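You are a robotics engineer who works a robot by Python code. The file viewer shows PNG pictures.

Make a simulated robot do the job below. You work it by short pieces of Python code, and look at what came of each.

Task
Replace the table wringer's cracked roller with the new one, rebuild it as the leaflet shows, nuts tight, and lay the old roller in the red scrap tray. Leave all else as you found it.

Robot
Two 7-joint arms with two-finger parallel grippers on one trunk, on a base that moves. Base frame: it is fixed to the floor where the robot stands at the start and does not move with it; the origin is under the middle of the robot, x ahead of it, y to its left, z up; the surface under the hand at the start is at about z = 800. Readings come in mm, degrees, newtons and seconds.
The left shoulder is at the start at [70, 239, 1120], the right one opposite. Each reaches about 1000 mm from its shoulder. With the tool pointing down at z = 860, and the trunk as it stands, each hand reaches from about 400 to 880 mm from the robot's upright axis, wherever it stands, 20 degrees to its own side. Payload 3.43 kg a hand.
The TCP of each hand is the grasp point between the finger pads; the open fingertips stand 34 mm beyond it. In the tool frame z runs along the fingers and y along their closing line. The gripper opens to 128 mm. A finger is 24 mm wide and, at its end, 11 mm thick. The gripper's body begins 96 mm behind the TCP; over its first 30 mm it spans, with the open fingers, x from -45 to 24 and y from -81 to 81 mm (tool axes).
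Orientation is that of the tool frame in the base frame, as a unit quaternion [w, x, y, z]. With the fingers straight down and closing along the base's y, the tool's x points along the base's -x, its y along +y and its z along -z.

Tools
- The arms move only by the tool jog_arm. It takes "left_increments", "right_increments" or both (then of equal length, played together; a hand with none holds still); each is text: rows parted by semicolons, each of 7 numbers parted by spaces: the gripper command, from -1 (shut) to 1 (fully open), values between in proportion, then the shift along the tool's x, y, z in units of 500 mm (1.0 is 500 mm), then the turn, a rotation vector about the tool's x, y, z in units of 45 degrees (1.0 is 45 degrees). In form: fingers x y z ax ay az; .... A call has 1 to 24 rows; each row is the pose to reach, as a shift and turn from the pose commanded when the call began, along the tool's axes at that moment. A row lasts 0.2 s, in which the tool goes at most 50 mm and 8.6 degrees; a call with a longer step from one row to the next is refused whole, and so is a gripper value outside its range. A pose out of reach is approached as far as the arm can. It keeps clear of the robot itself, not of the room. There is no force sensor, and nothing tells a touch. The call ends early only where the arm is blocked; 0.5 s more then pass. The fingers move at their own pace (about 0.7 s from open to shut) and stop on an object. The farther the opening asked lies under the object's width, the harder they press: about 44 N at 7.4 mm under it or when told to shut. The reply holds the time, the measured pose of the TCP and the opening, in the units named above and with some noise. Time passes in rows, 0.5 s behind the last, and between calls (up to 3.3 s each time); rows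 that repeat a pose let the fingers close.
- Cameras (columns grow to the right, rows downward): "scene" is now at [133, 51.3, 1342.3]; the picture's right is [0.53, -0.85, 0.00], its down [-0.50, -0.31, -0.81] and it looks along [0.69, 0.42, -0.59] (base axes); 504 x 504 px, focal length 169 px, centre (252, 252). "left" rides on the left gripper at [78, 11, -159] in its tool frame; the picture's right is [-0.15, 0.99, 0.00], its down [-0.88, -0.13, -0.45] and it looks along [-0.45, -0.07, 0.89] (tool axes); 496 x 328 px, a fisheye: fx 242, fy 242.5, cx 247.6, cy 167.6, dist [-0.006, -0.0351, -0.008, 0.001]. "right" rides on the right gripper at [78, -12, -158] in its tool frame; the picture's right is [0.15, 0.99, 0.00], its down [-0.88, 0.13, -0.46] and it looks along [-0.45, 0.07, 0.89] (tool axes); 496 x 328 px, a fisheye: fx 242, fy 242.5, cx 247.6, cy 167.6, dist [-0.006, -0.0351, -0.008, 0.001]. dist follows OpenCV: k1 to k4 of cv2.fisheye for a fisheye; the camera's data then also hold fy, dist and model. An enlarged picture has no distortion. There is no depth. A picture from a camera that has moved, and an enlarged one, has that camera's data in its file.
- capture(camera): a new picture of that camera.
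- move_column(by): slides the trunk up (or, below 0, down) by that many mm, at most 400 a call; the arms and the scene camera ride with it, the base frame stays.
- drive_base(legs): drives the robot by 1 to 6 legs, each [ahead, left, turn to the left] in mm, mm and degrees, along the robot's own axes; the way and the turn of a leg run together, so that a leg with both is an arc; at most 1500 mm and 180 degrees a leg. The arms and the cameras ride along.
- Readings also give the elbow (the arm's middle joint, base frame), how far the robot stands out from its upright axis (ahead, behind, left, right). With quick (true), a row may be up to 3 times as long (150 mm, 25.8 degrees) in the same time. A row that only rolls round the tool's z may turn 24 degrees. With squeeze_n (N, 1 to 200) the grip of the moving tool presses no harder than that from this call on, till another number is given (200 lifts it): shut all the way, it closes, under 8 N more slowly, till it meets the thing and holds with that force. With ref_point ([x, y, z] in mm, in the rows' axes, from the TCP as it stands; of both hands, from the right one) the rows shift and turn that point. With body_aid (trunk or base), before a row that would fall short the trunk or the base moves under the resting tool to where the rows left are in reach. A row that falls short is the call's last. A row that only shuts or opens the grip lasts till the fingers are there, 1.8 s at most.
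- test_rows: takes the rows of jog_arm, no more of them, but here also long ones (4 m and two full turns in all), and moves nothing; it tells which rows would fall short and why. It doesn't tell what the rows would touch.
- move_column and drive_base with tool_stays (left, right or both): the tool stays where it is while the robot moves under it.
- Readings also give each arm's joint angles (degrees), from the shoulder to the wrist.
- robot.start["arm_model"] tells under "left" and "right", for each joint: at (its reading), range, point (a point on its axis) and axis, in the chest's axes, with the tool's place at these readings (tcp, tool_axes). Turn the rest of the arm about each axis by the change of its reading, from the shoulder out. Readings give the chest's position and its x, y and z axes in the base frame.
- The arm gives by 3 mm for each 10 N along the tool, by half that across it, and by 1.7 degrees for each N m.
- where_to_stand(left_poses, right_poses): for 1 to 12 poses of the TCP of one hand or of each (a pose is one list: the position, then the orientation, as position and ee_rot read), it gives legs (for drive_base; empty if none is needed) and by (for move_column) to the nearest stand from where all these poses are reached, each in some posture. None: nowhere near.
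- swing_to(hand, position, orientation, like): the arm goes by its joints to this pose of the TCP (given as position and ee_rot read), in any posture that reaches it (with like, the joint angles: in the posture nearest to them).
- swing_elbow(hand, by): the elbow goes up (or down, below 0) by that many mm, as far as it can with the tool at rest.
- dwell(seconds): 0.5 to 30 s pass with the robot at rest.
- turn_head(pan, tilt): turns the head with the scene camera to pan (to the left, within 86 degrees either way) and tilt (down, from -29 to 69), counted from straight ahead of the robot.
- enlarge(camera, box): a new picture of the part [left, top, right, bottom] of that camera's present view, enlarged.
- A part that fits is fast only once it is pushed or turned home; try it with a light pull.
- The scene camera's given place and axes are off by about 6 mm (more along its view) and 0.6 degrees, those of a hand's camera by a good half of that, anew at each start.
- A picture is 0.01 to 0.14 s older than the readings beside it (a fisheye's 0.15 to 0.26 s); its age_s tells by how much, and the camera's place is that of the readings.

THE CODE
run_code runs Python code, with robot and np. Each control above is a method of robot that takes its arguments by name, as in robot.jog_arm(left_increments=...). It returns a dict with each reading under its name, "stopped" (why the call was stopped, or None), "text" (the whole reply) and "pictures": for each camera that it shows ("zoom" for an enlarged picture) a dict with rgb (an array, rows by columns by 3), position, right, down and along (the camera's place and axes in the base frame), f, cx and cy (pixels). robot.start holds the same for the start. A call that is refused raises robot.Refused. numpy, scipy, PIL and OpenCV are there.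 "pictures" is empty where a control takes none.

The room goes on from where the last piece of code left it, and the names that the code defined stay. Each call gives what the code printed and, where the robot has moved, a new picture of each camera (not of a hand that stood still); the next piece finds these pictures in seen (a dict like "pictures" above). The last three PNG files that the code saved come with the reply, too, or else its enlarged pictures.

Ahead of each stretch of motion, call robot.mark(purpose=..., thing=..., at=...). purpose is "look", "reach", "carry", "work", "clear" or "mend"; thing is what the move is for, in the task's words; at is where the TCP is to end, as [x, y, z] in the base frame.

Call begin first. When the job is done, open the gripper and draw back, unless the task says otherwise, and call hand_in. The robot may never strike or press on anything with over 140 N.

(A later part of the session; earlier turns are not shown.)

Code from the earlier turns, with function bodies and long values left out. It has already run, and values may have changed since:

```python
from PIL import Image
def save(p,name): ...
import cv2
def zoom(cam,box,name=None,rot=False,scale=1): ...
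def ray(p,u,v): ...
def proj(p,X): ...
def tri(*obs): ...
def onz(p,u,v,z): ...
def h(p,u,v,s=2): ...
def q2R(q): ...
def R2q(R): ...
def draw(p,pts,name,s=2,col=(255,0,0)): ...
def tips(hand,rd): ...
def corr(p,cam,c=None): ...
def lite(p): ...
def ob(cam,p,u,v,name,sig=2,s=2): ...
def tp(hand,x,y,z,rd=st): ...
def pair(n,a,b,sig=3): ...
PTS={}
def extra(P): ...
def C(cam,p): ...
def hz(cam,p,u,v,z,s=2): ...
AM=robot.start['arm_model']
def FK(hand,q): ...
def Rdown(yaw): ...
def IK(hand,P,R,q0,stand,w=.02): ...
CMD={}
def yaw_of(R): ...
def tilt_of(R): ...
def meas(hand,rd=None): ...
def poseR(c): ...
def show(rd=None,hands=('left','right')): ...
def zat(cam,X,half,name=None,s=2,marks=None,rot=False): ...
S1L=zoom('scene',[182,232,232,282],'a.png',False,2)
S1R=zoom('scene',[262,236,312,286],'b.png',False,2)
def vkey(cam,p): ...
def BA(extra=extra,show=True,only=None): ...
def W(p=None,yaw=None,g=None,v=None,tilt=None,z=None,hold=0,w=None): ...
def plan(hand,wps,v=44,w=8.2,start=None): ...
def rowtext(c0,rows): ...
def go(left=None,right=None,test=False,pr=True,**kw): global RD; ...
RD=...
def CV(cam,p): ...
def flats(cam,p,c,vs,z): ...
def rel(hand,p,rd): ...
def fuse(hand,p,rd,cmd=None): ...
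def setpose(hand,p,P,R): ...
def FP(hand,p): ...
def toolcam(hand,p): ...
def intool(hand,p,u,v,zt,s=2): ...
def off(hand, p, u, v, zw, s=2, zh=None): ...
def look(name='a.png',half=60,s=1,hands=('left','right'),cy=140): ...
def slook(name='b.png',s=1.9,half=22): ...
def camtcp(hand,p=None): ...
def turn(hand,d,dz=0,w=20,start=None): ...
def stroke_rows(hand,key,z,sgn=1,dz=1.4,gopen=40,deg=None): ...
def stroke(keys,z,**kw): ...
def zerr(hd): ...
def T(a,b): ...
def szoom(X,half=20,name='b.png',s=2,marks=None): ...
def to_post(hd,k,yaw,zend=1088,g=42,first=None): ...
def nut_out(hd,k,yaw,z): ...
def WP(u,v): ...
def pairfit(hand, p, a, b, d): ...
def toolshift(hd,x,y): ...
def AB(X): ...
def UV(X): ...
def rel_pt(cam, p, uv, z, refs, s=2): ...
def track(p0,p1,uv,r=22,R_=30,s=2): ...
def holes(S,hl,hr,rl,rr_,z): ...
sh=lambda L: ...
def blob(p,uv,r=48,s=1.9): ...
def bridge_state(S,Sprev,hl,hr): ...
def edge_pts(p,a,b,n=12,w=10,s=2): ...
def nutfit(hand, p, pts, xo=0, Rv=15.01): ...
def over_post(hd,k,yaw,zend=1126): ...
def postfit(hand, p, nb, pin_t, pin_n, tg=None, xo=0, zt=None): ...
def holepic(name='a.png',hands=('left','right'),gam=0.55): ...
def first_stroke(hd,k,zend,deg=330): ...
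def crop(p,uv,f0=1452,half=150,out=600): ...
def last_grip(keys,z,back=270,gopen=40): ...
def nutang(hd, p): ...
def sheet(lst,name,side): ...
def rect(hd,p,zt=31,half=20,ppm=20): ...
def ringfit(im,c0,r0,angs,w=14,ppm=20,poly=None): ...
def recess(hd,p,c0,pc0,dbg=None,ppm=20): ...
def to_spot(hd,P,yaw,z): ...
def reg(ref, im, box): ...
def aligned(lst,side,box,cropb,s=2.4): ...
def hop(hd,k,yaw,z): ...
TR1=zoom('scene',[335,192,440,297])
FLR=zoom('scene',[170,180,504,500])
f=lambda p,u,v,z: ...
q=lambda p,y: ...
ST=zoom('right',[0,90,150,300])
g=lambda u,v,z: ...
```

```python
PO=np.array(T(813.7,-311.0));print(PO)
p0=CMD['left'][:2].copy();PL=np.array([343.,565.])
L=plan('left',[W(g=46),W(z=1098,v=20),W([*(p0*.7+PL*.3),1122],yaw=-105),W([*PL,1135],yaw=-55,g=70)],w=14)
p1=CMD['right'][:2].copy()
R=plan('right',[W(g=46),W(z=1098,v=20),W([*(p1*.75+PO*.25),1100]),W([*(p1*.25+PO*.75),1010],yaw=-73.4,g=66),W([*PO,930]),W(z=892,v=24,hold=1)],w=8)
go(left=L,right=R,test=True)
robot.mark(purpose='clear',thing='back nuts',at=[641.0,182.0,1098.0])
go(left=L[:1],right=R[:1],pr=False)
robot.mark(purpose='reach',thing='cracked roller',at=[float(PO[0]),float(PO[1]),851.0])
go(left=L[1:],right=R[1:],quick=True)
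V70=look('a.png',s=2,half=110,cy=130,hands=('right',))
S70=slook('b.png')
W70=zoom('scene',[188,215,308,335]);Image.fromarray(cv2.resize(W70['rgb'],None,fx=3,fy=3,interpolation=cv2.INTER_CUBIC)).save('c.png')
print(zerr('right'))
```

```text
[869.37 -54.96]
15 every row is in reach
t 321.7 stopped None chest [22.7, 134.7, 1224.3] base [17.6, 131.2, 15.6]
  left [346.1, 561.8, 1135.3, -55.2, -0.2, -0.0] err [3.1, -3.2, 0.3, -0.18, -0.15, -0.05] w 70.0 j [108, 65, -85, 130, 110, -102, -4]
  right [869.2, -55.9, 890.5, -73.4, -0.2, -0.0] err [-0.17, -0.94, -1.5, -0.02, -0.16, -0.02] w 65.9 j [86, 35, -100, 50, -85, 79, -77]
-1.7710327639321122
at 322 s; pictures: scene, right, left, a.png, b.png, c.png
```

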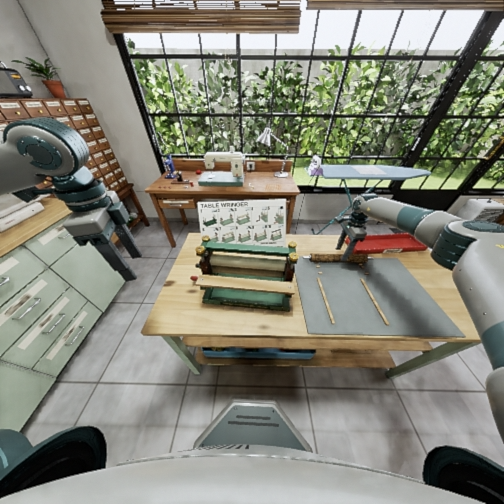

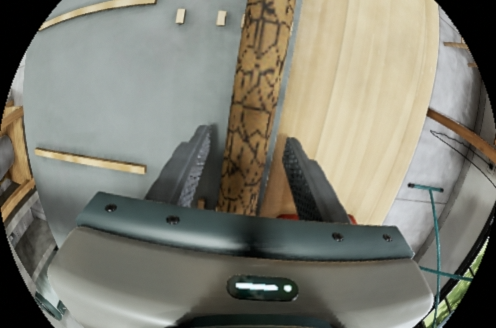

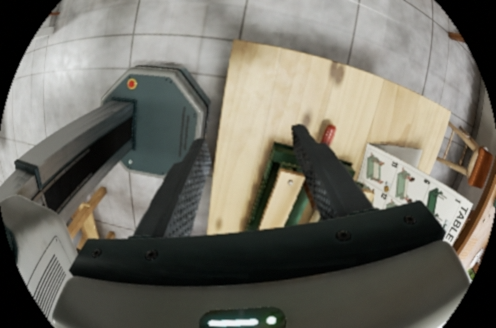

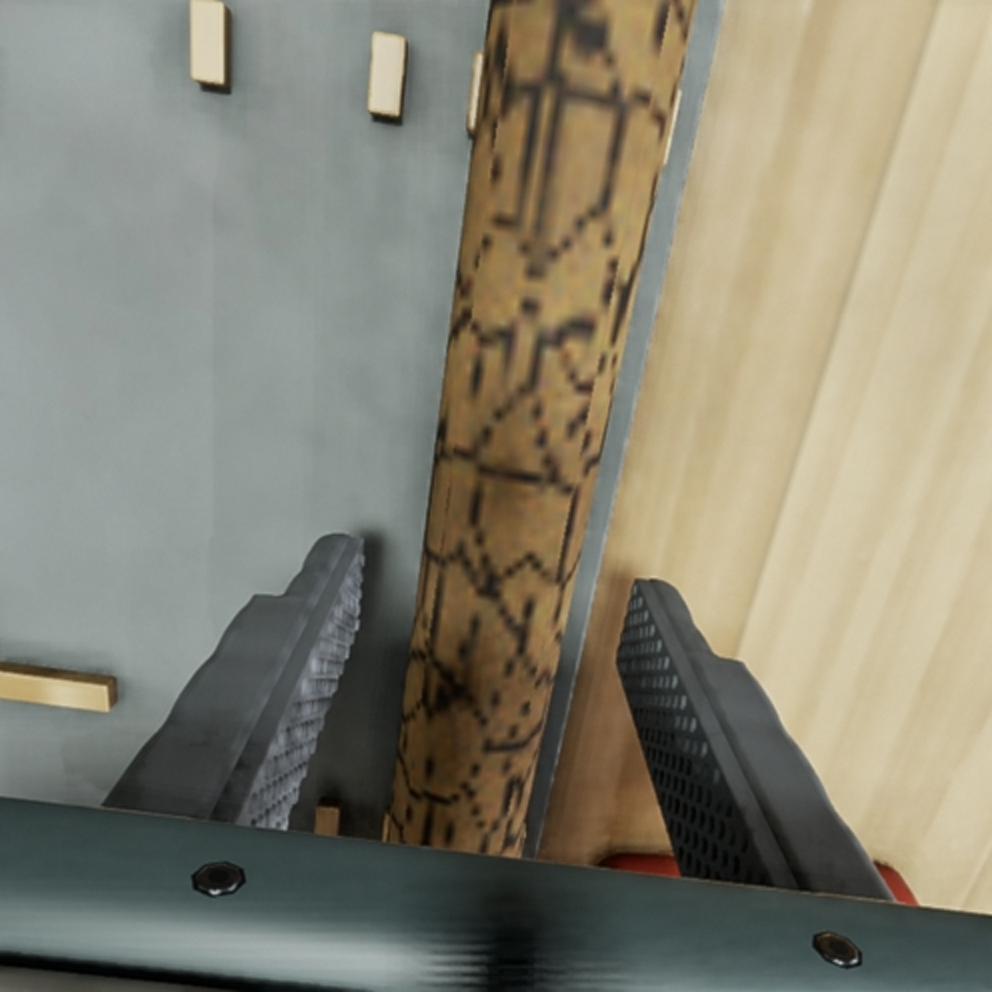

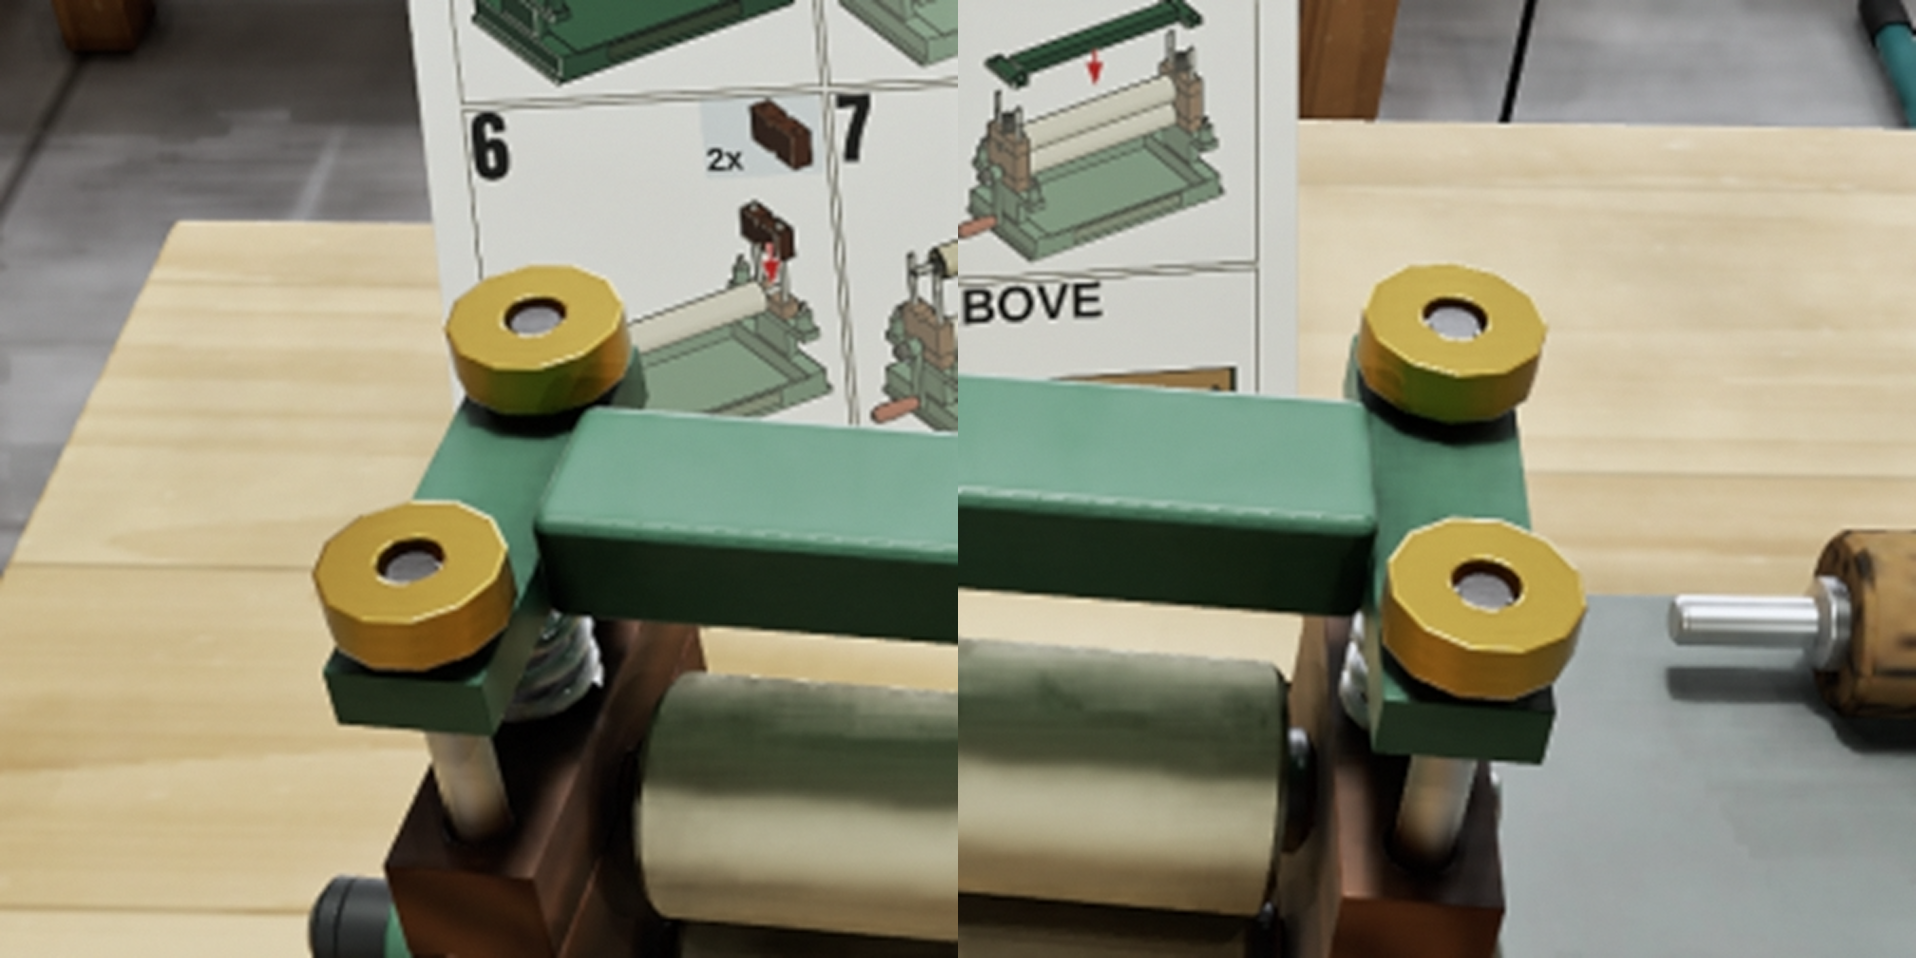

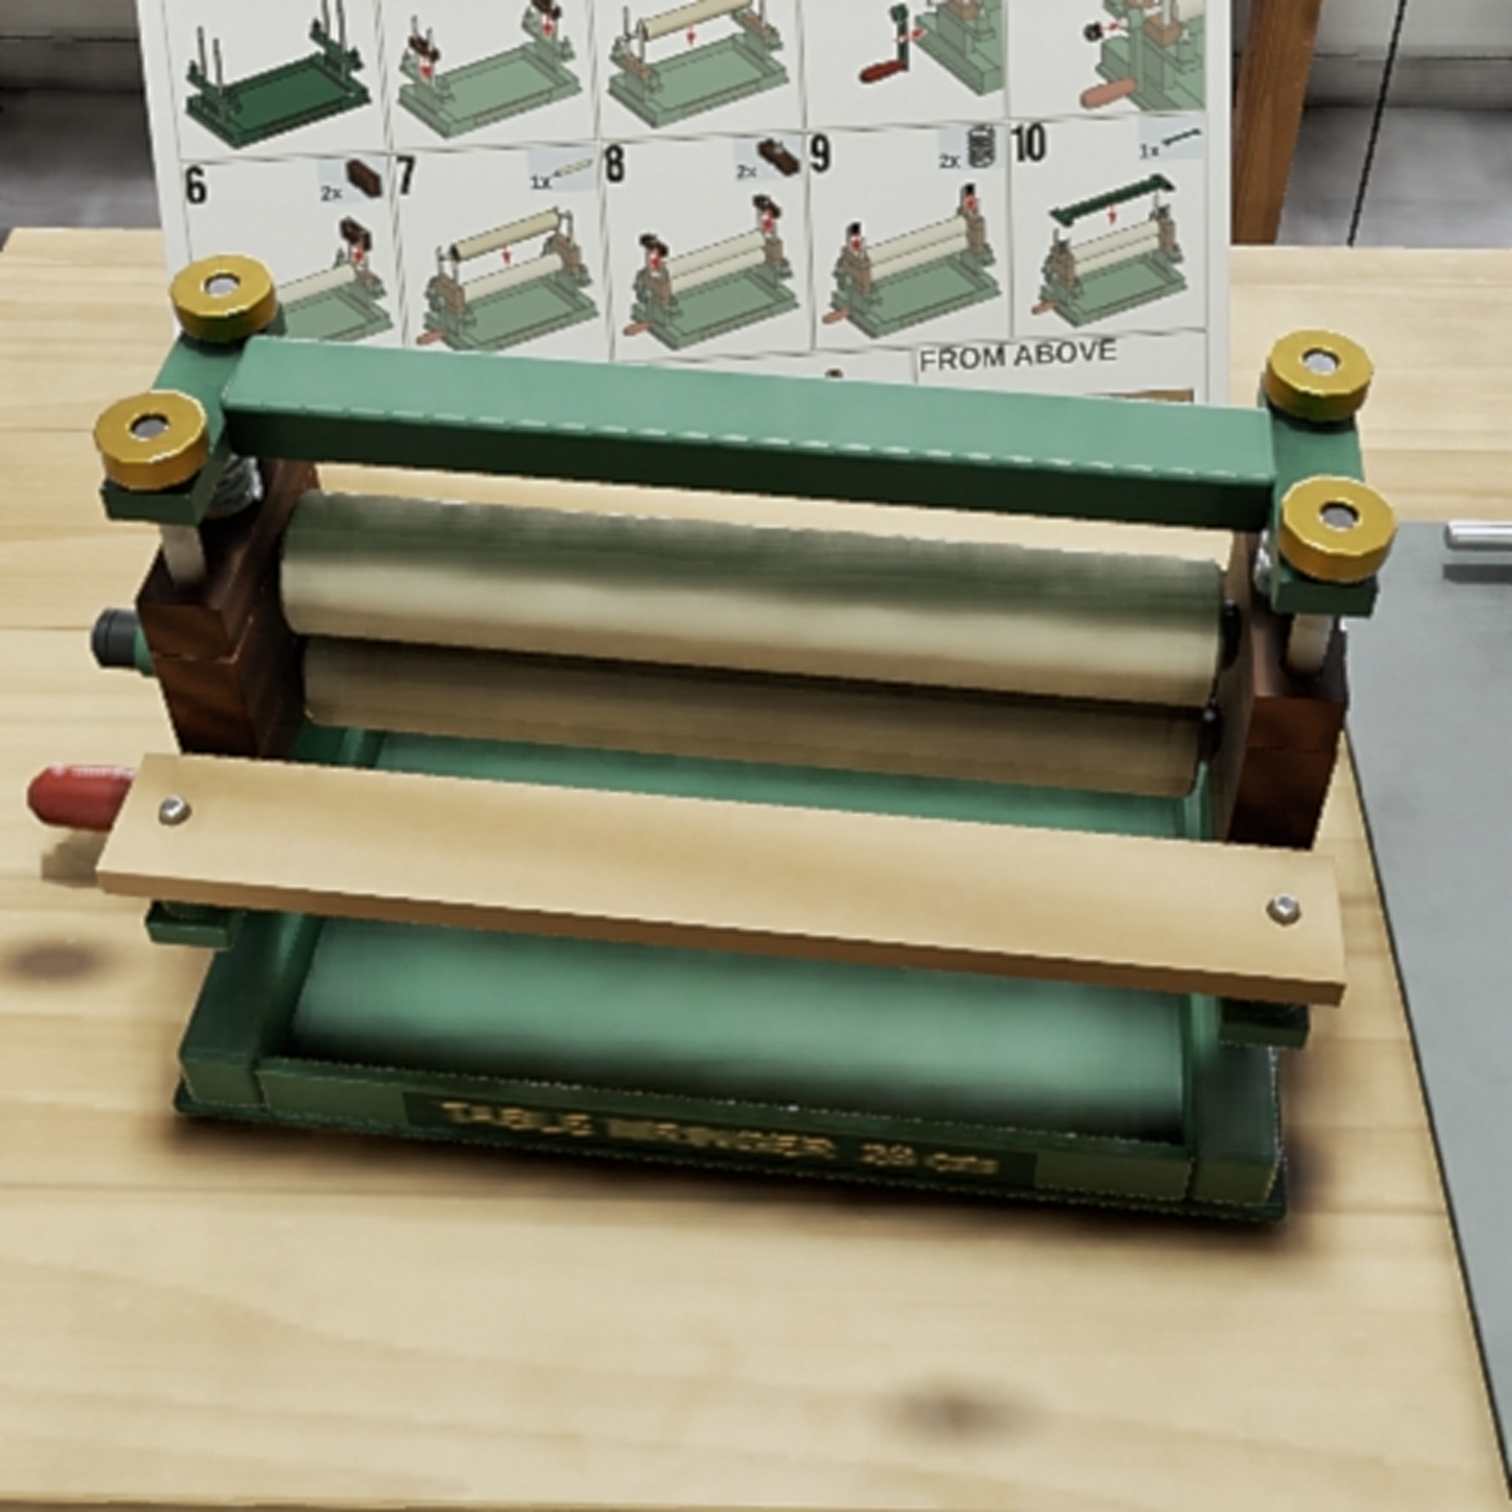

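```python
def patch(p,X,half_mm=24,out=480):
    q=C('scene',p);u,v=proj(q,X);d=(np.array(X)-q['position'])@q['along'];hh=half_mm*q['f']/d
    M=np.array([[out/(2*hh),0,-(u-hh)*out/(2*hh)],[0,out/(2*hh),-(v-hh)*out/(2*hh)]])
    return cv2.warpAffine(p['rgb'],M,(out,out),flags=cv2.INTER_CUBIC)
a=[patch(S1L,PTS['nutFL']-[0,0,8]),patch(S1L,PTS['nutBL']-[0,0,8]),patch(S1R,PTS['nutFR']-[0,0,8]),patch(S1R,PTS['nutBR']-[0,0,8])]
b=[patch(S70['left'],PTS['nutFL']-[0,0,8]),patch(S70['left'],PTS['nutBL']-[0,0,8]),patch(S70['right'],PTS['nutFR']-[0,0,8]),patch(S70['right'],PTS['nutBR']-[0,0,8])]
Image.fromarray(np.vstack([np.hstack(a),np.hstack(b)])).save('a.png')
zt=890.5-828.6
for uv in((593,10),(493,620),(457,840)): print(np.round(intool('right',V70['right'],*uv,zt),1))
```

```text
[125.7   2.2  61.9]
[-15.8   2.1  61.9]
[-94.6   2.   61.9]
at 322 s; pictures: a.png
```

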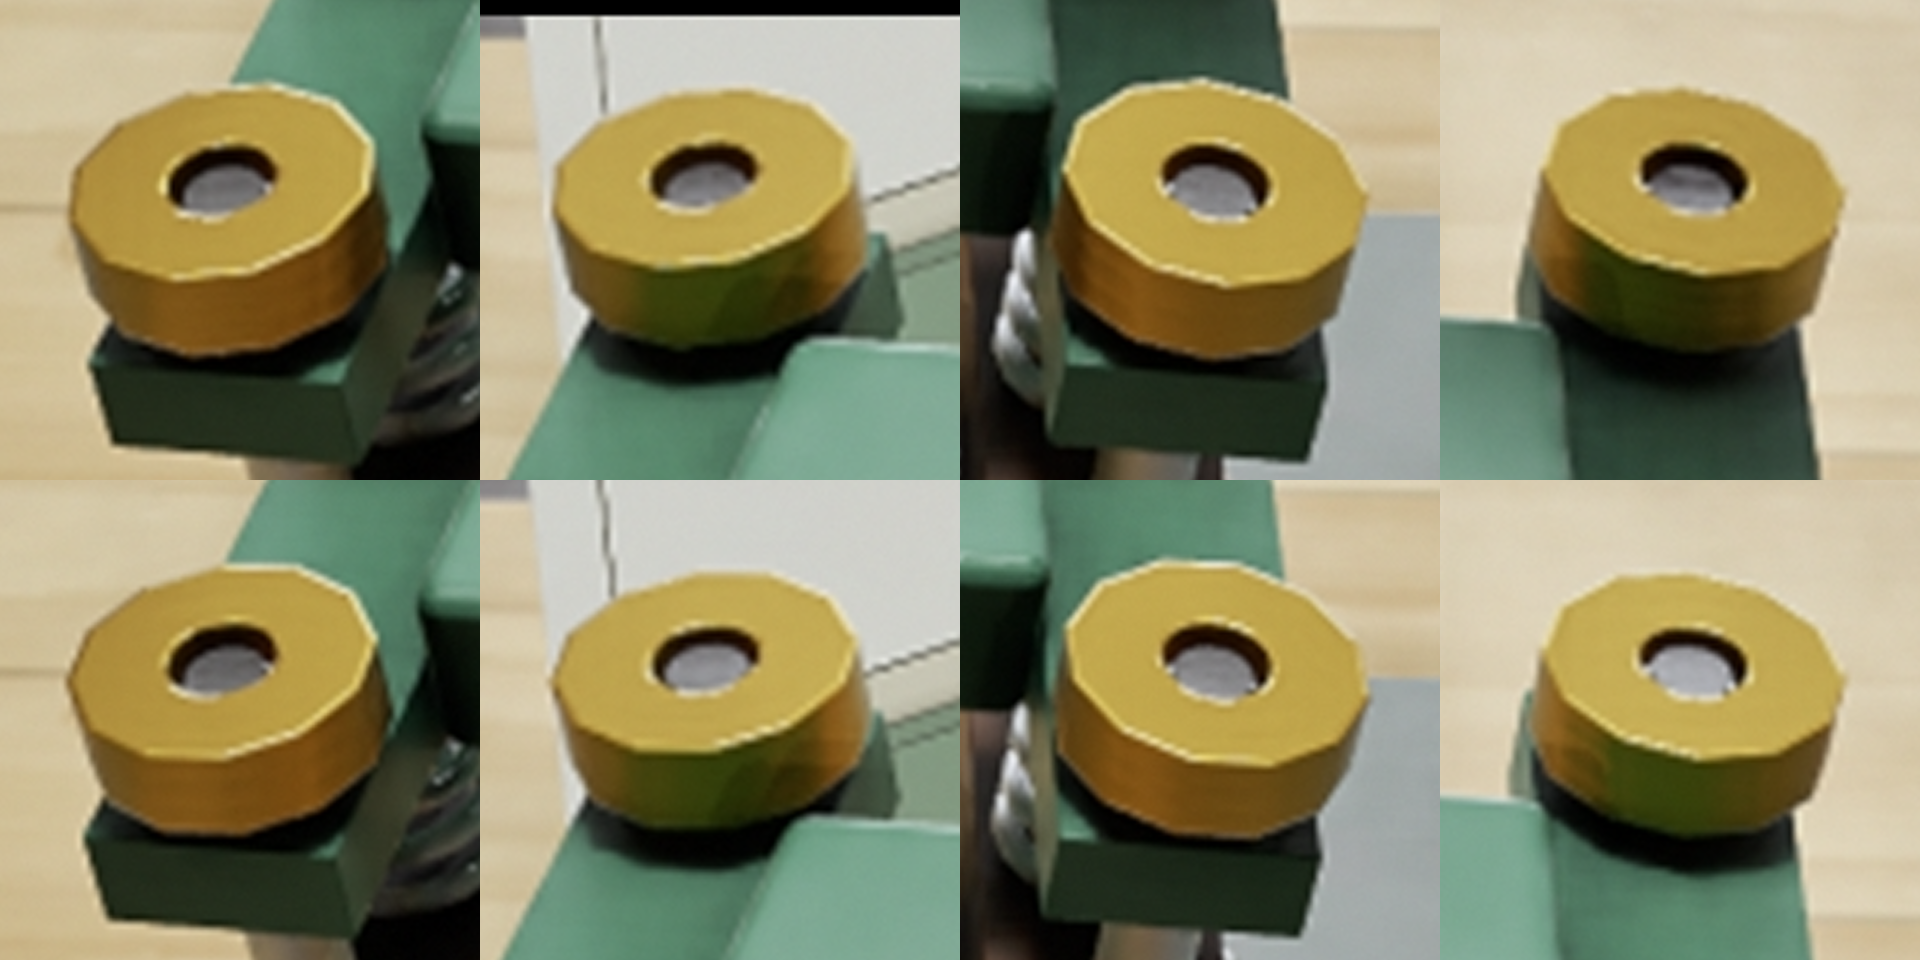

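```python
pr_=toolshift('right',0,2.0)
R=plan('right',[W([*pr_,868],v=20),W(z=851.5,v=12,hold=1),W(g=0)])
go(right=R)
robot.mark(purpose='carry',thing='cracked roller',at=[1088.0,-320.0,848.0])
if RD['right_grip_width']>38:
    go(right=plan('right',[W(z=868,v=14),W(z=935,v=36)]))
V71=look('a.png',s=2,half=110,cy=130,hands=('right',))
RO=zoom('scene',[290,195,390,295]);Image.fromarray(cv2.resize(RO['rgb'],None,fx=3,fy=3,interpolation=cv2.INTER_CUBIC)).save('b.png')
print(RD['stands out'])
```

```text
t 324.1 stopped None chest [22.4, 134.5, 1224.3] base [17.6, 131.2, 15.6]
  right [869.7, -57.6, 852.0, -73.4, -0.2, -0.0] err [-1.59, -3.21, 0.5, -0.02, -0.16, -0.02] w 43.5 j [82, 33, -99, 46, -85, 76, -79]
t 325.5 stopped None chest [22.3, 135.0, 1225.4] base [17.6, 131.2, 15.6]
  right [868.5, -56.4, 932.1, -73.4, -0.2, -0.0] err [-2.79, -2.01, -2.9, -0.02, -0.16, -0.02] w 43.5 j [89, 36, -98, 52, -85, 82, -76]
[837.0, 299.0, 686.0, 538.0]
at 325 s; pictures: scene, right, a.png, b.png
```

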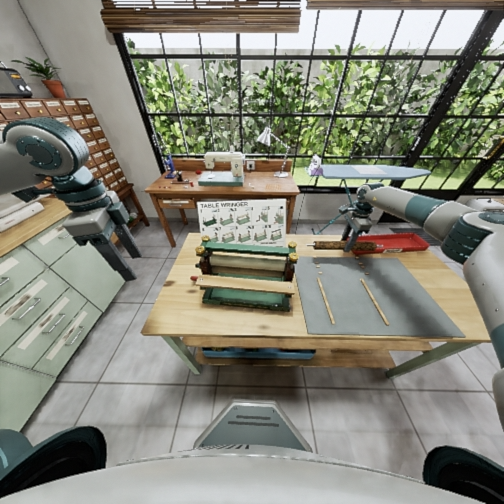

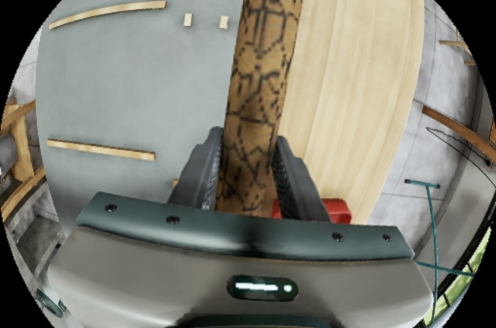

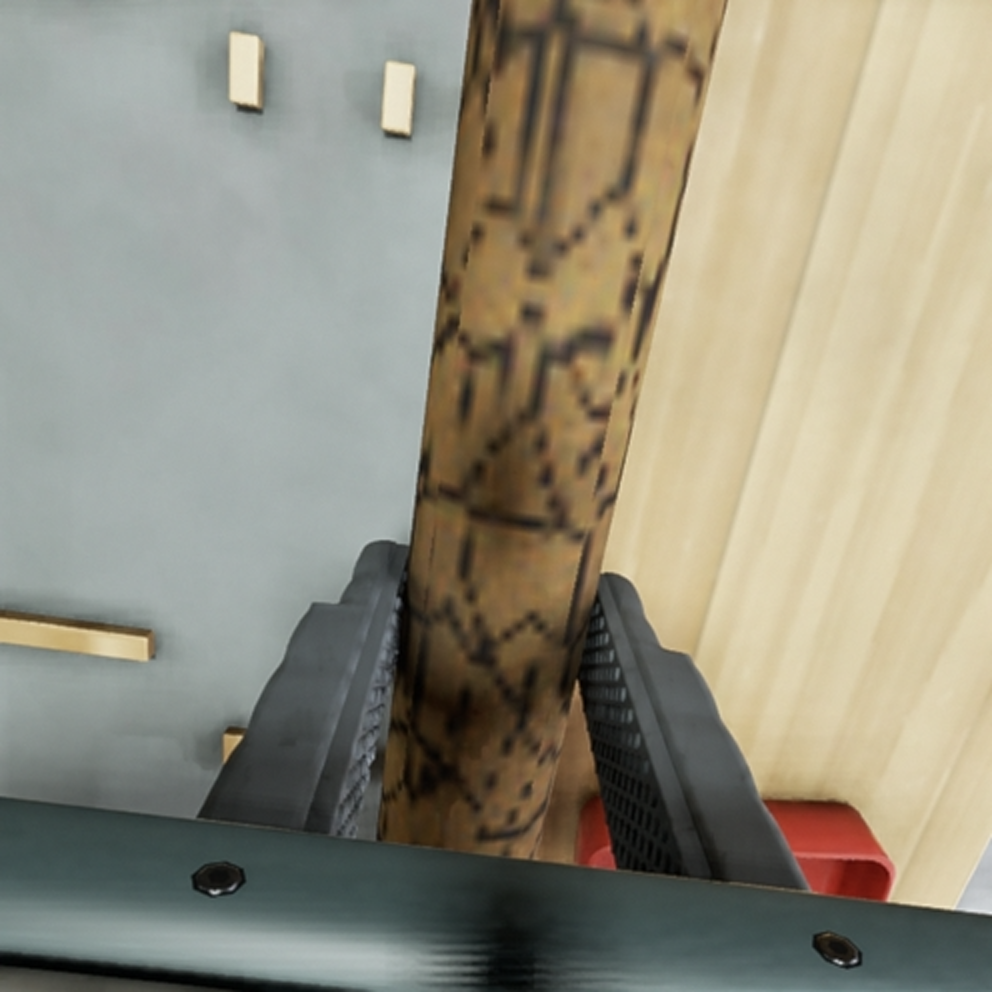

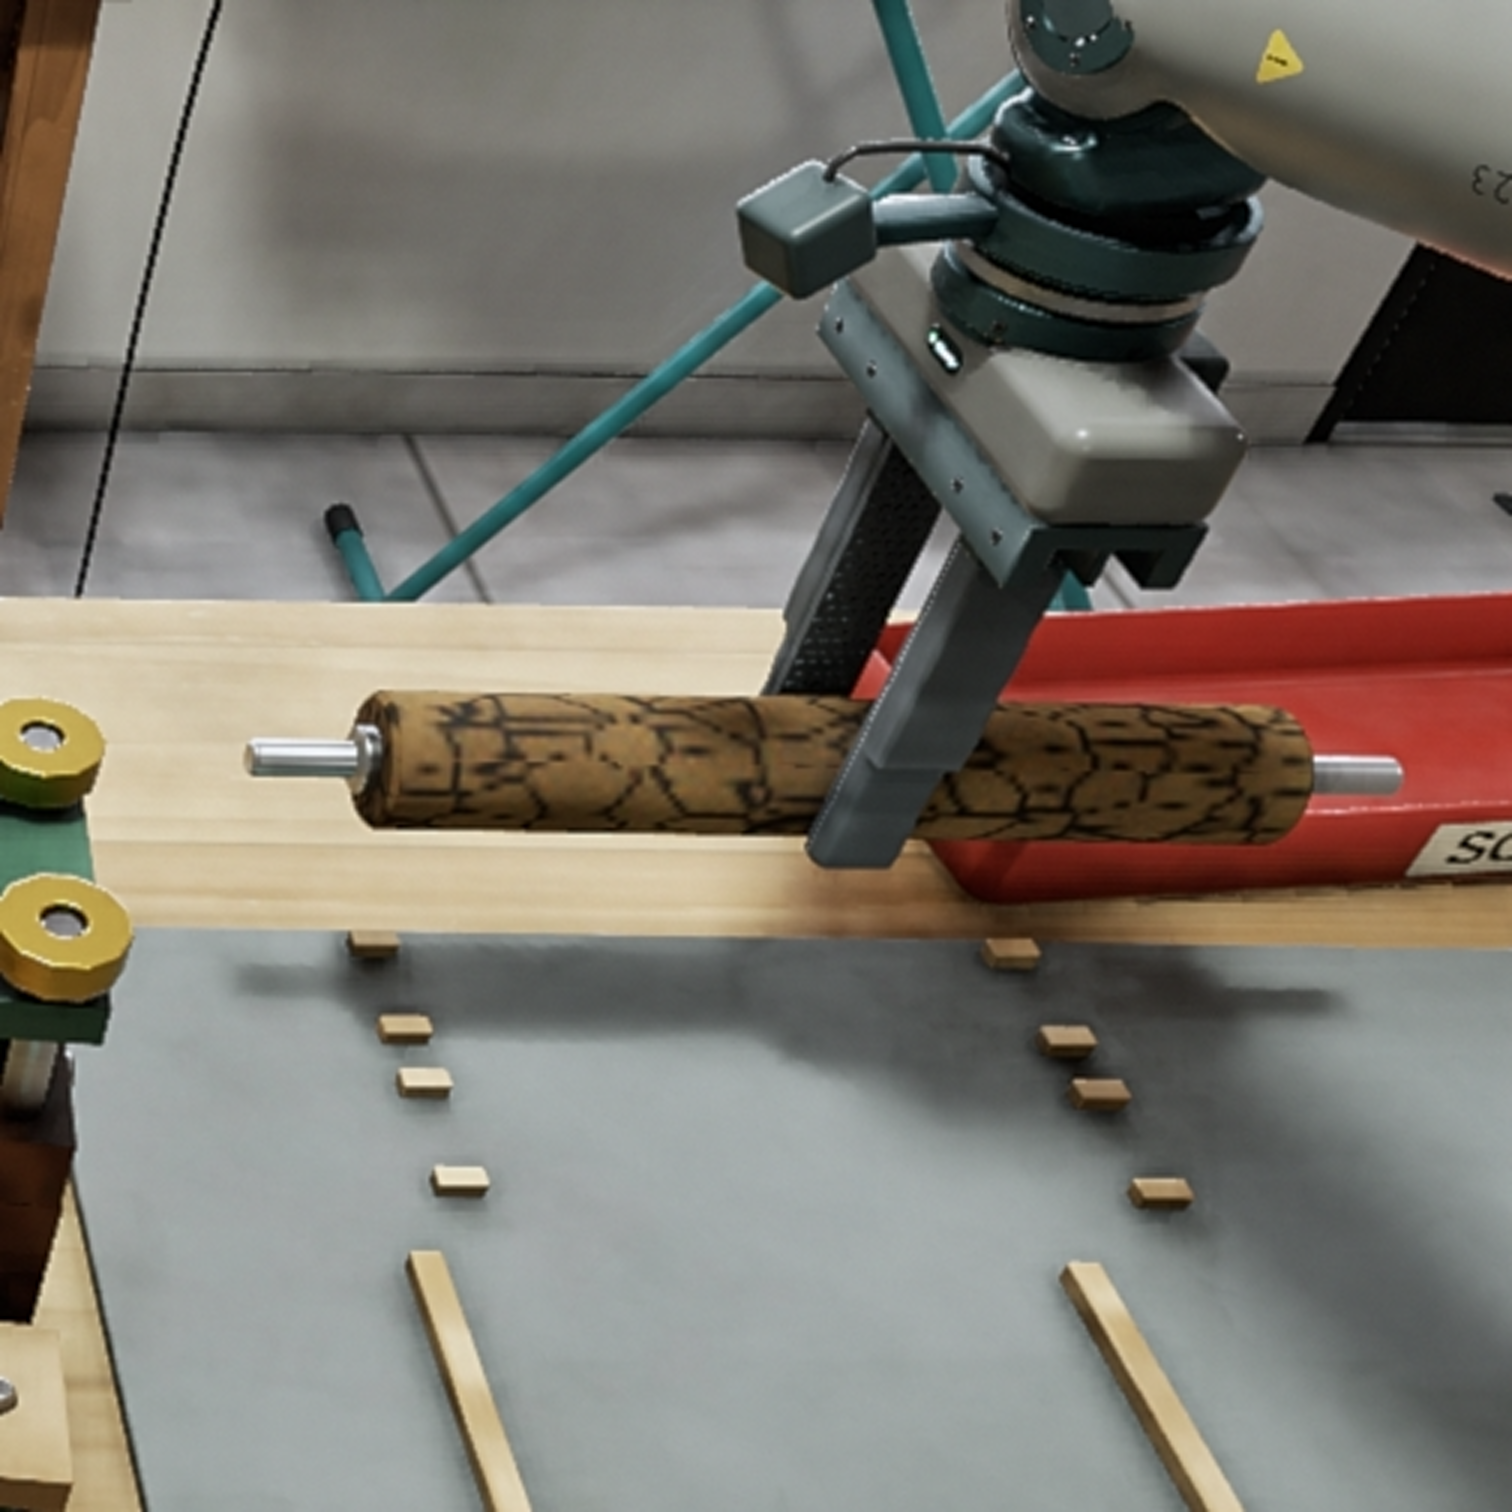

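```python
R2=lambda d:np.array([[np.cos(np.radians(d)),-np.sin(np.radians(d))],[np.sin(np.radians(d)),np.cos(np.radians(d))]])
b0=np.array(RD['robot x, y, heading']);hand_r=R2(-b0[2])@(meas('right')[:2]-b0[:2])
th=13.;tgt=np.array([1088.,-320.]);b1=tgt-R2(b0[2]+th)@hand_r
d=R2(-b0[2])@(b1-b0[:2]);leg=R2(-th/2)@d*(np.radians(th/2)/np.sin(np.radians(th/2)))
print(hand_r,b1,AB([*b1,0]),leg)
RD=robot.drive_base(legs=[[round(float(leg[0])),round(float(leg[1])),th]]);print(RD['text'])
for hd in('left','right'):
    m=meas(hd);CMD[hd]=np.r_[m[:4],0,0]
TR2=zat('scene',[1088,-320,860],55,'a.png',3)
V72=look('b.png',s=2,half=130,cy=150,hands=('right',))
```

```text
[ 769.11 -409.51] [ 216.71 -328.62] [ 109.18 -378.2     0.  ] [  11.51 -502.02]
clock: 328.5
left_position: [437.2, 168.8, 1134.3]
left_ee_rot: [0.001, 0.364, 0.931, 0.0]
left_grip_width: 70.0
left_joint angles: [108.5, 65.3, -84.6, 129.7, 110.2, -101.6, -3.6]
left_elbow: [155.8, 350.1, 1295.2]
right_position: [1080.6, -319.8, 934.6]
right_ee_rot: [0.001, 0.508, 0.862, -0.001]
right_grip_width: 43.5
right_joint angles: [89.1, 36.1, -98.5, 51.9, -85.2, 82.3, -75.7]
right_elbow: [810.5, -527.0, 1214.4]
trunk travel left (down, up): [-705.0, 235.0]
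robot x, y, heading: [207.2, -317.8, 28.0]
stands out: [837.0, 299.0, 688.0, 537.0]
chest position: [212.6, -315.8, 1225.0]
chest axes: [[0.8847, 0.4661, -0.0047], [-0.4661, 0.8847, -0.0011], [0.0037, 0.0032, 1.0]]
head pan, tilt: [2.0, 42.0]
at 329 s; pictures: scene, right, left, a.png, b.png
```

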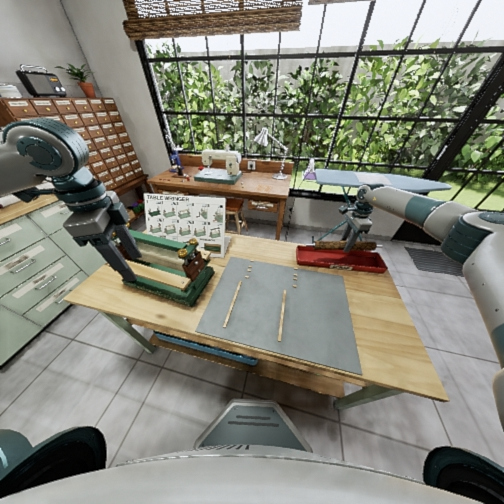

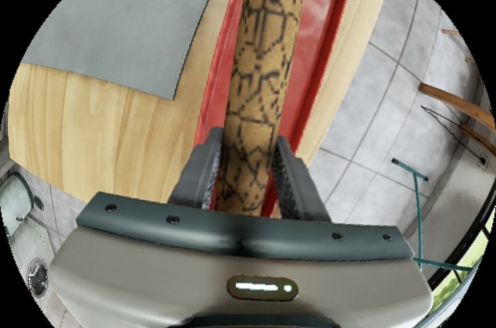

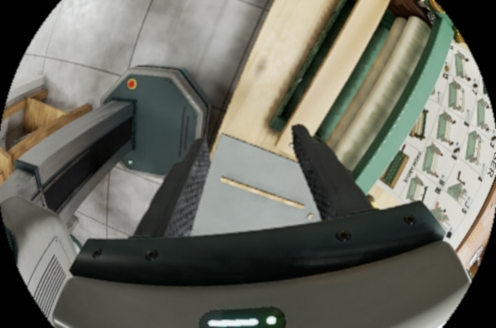

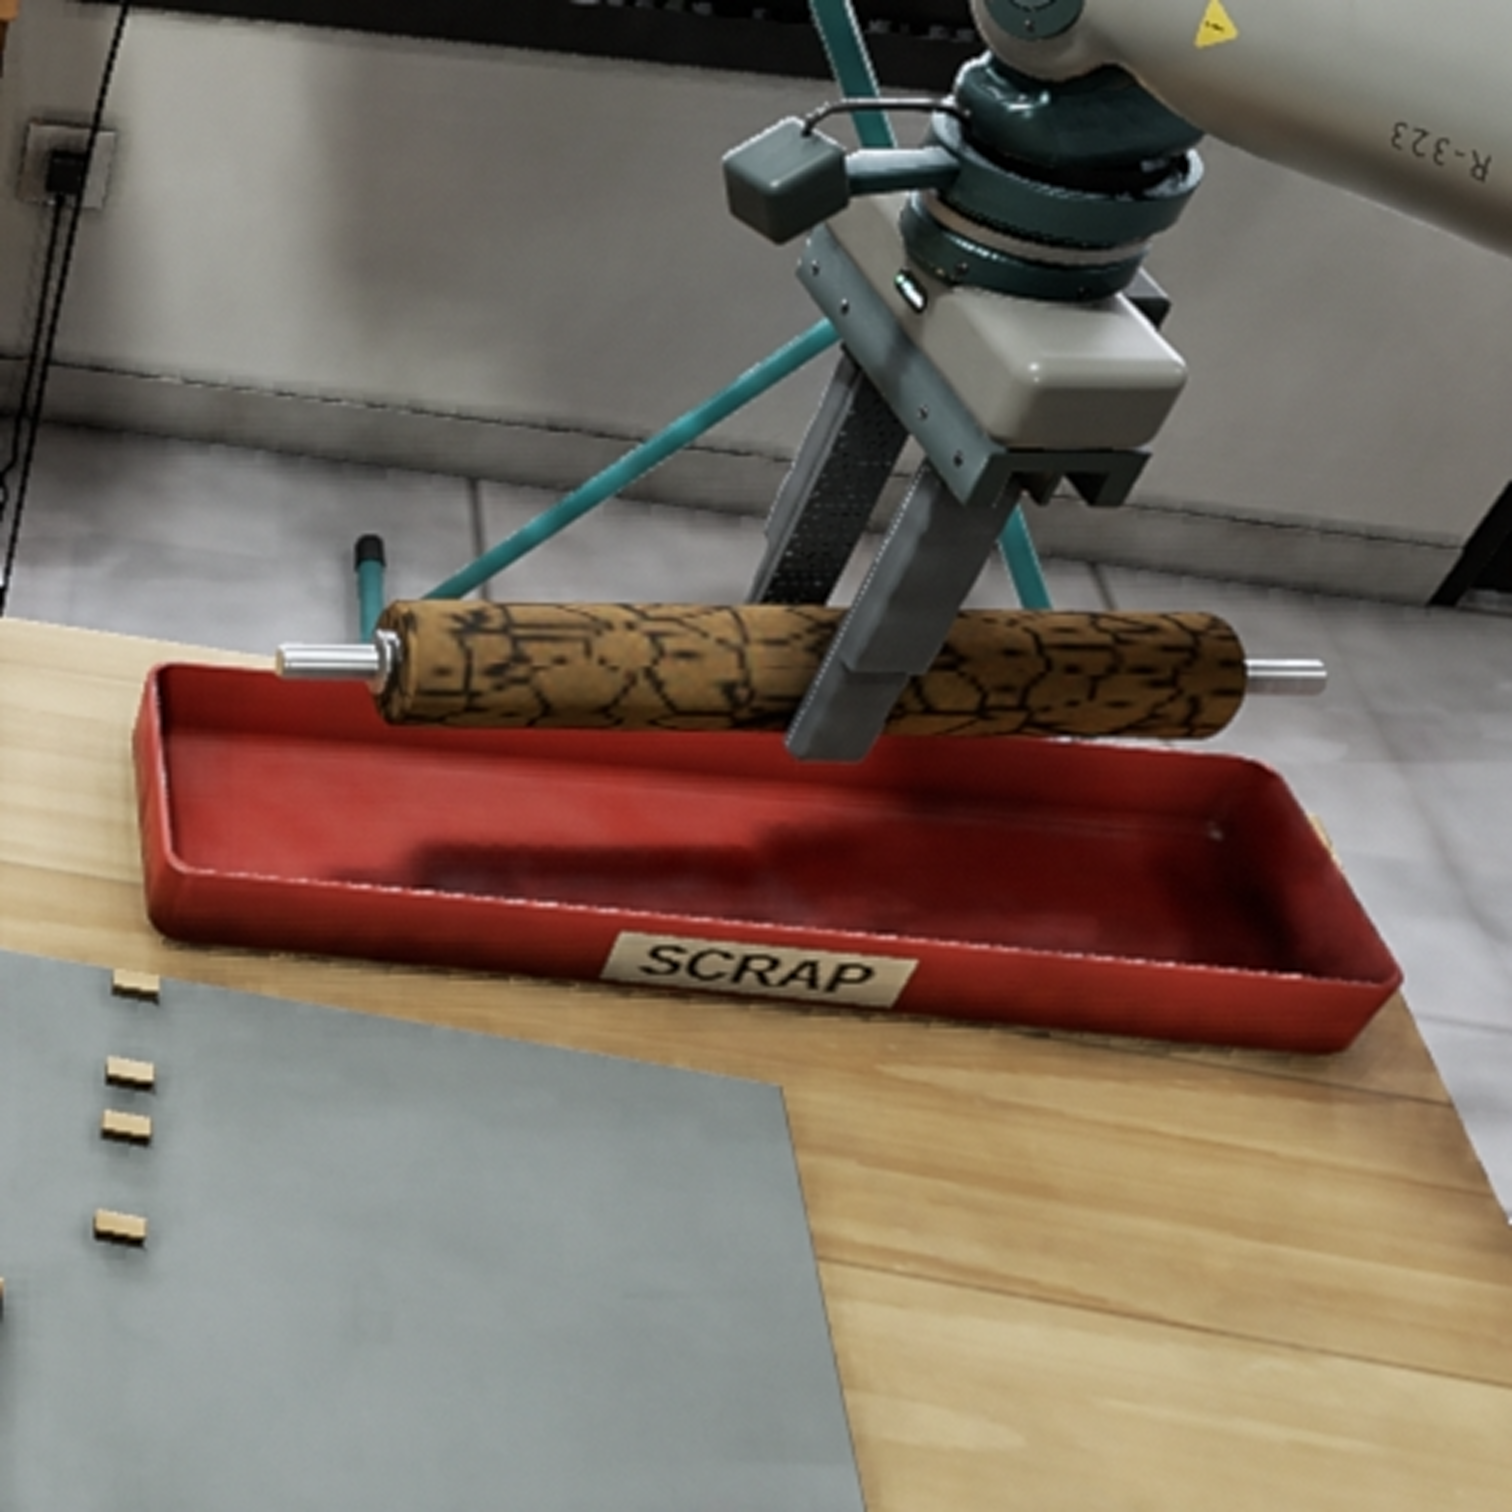

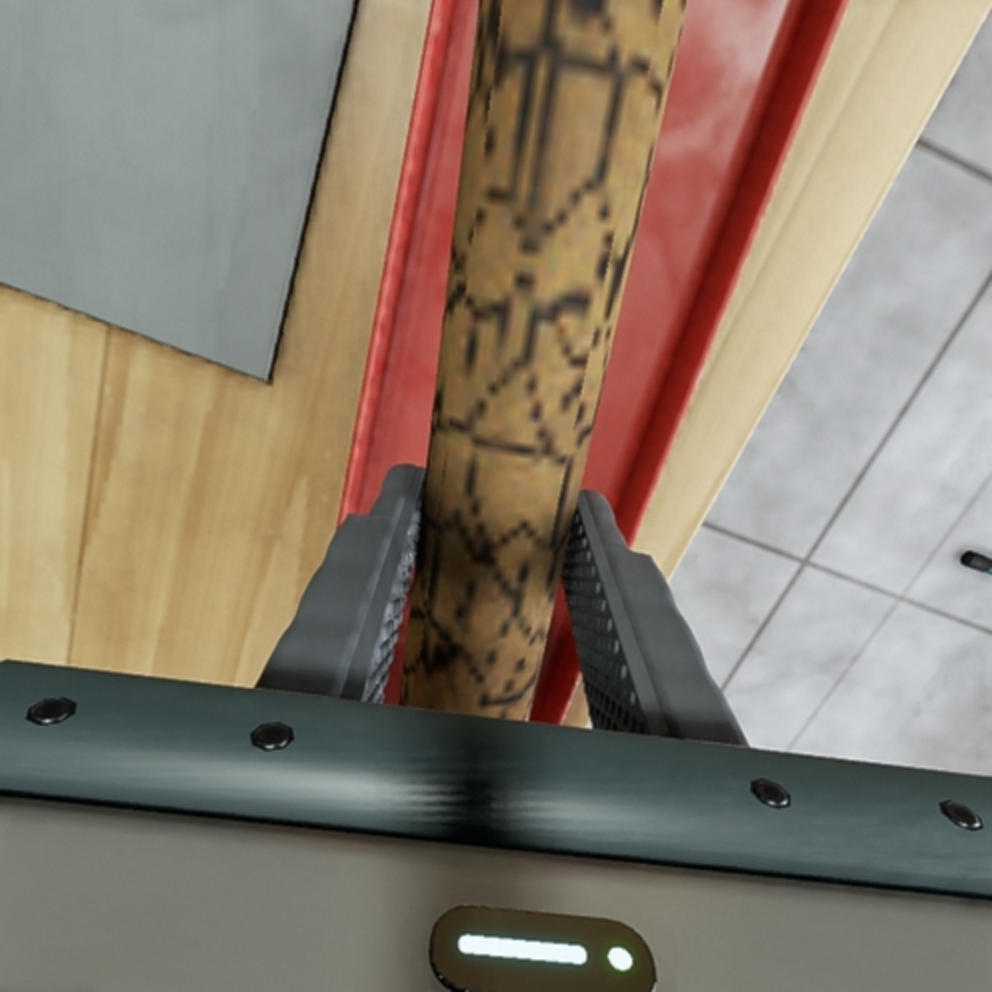

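```python
c1=((178,638),(322,834),(1376,772),(1137,590));c2=((148,660),(171,870),(1408,985),(1272,762))
Q=[]
for a_,b_ in zip(c1,c2):
    X,e=tri(h(C('scene',TR1),*a_,3),h(C('scene',TR2),*b_,3));Q.append(X);print(np.round(X,1),e,f(TR2,*b_,835))
Q=np.array(Q);print('centre',Q.mean(0))
Q2=np.array([f(TR2,*b_,835) for b_ in c2]);print('centre2',Q2.mean(0),np.degrees(np.arctan2(*(Q2[1]-Q2[2]+Q2[0]-Q2[3])[1::-1])))
print('base corners',f(TR2,150,930,800),f(TR2,1345,1052,800))
zr=meas('right')[2]-23
tl,tr=f(TR2,281,659,zr),f(TR2,1322,677,zr);print('tips',tl,tr,(tl+tr)/2,np.linalg.norm(tl-tr),np.degrees(np.arctan2(*(tl-tr)[1::-1])))
zt=meas('right')[2]-835
E=[intool('right',V72['right'],*uv,zt) for uv in((431,0),(340,510),(849,0),(636,545))];print(np.round(E,1))
for i in(0,2):
    k_=(E[i][1]-E[i+1][1])/(E[i][0]-E[i+1][0]);print(np.degrees(np.arctan(k_)),E[i][1]-k_*E[i][0])
print('floor corner',tri(h(C('scene',TR1),1089,667,3),h(C('scene',TR2),1216,828,3)))
print(meas('right'))
```

```text
[1053.8 -105.9  842.9] [0.1, 0.1] [1063.4 -104.1  835. ]
[ 956.4 -149.7  834.3] [0.0, 0.0] [ 955.6 -149.8  835. ]
[1117.  -535.2  834.7] [0.0, 0.0] [1116.6 -535.   835. ]
[1225.6 -492.7  833. ] [0.7, 0.7] [1221.4 -491.8  835. ]
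centre [1088.2  -320.88  836.2 ]
centre2 [1089.25 -320.18  835.  ] 112.42747059929238
base corners [ 958.1 -147.9  800. ] [1114.6 -532.5  800. ]
tips [ 993.4 -161.3  911.6] [1165.1 -473.6  911.6] [1079.25 -317.45  911.6 ] 356.3876821664856 118.80163734965394
[[136.1 -39.8  99.6]
 [-32.6 -58.9  99.6]
 [155.2  85.2  99.6]
 [-29.9  65.1  99.6]]
6.4473736207723995 -55.22412571781827
6.182899660313265 68.35996402314791
floor corner (array([1210.56, -486.58,  804.78]), [1.2, 1.2])
[1080.6  -319.8   934.6   -61.02   -0.16   -0.04]
at 329 s; pictures: none, as the robot has not moved
```

```python
pt=CMD['right'][:2]+[9.3,-3.0]
R=plan('right',[W([*pt,898],yaw=-67.4,v=20,w=4),W(z=858,v=20),W(z=849,v=5,hold=1)])
go(right=R,test=True)
go(right=R)
TR3=zat('scene',[1088,-320,840],55,'a.png',3)
V73=look('b.png',s=2,half=130,cy=150,hands=('right',))
print(zerr('right'))
```

```text
8 every row is in reach
t 331.0 stopped None chest [215.1, -317.3, 1223.7] base [207.3, -317.9, 28.0]
  right [1090.0, -326.5, 847.9, -67.4, -0.1, -0.1] err [0.1, -3.7, -1.1, -0.01, -0.06, -0.1] w 43.5 j [82, 33, -98, 43, -86, 76, -74]
-1.2592292345491387
at 331 s; pictures: scene, right, a.png, b.png
```

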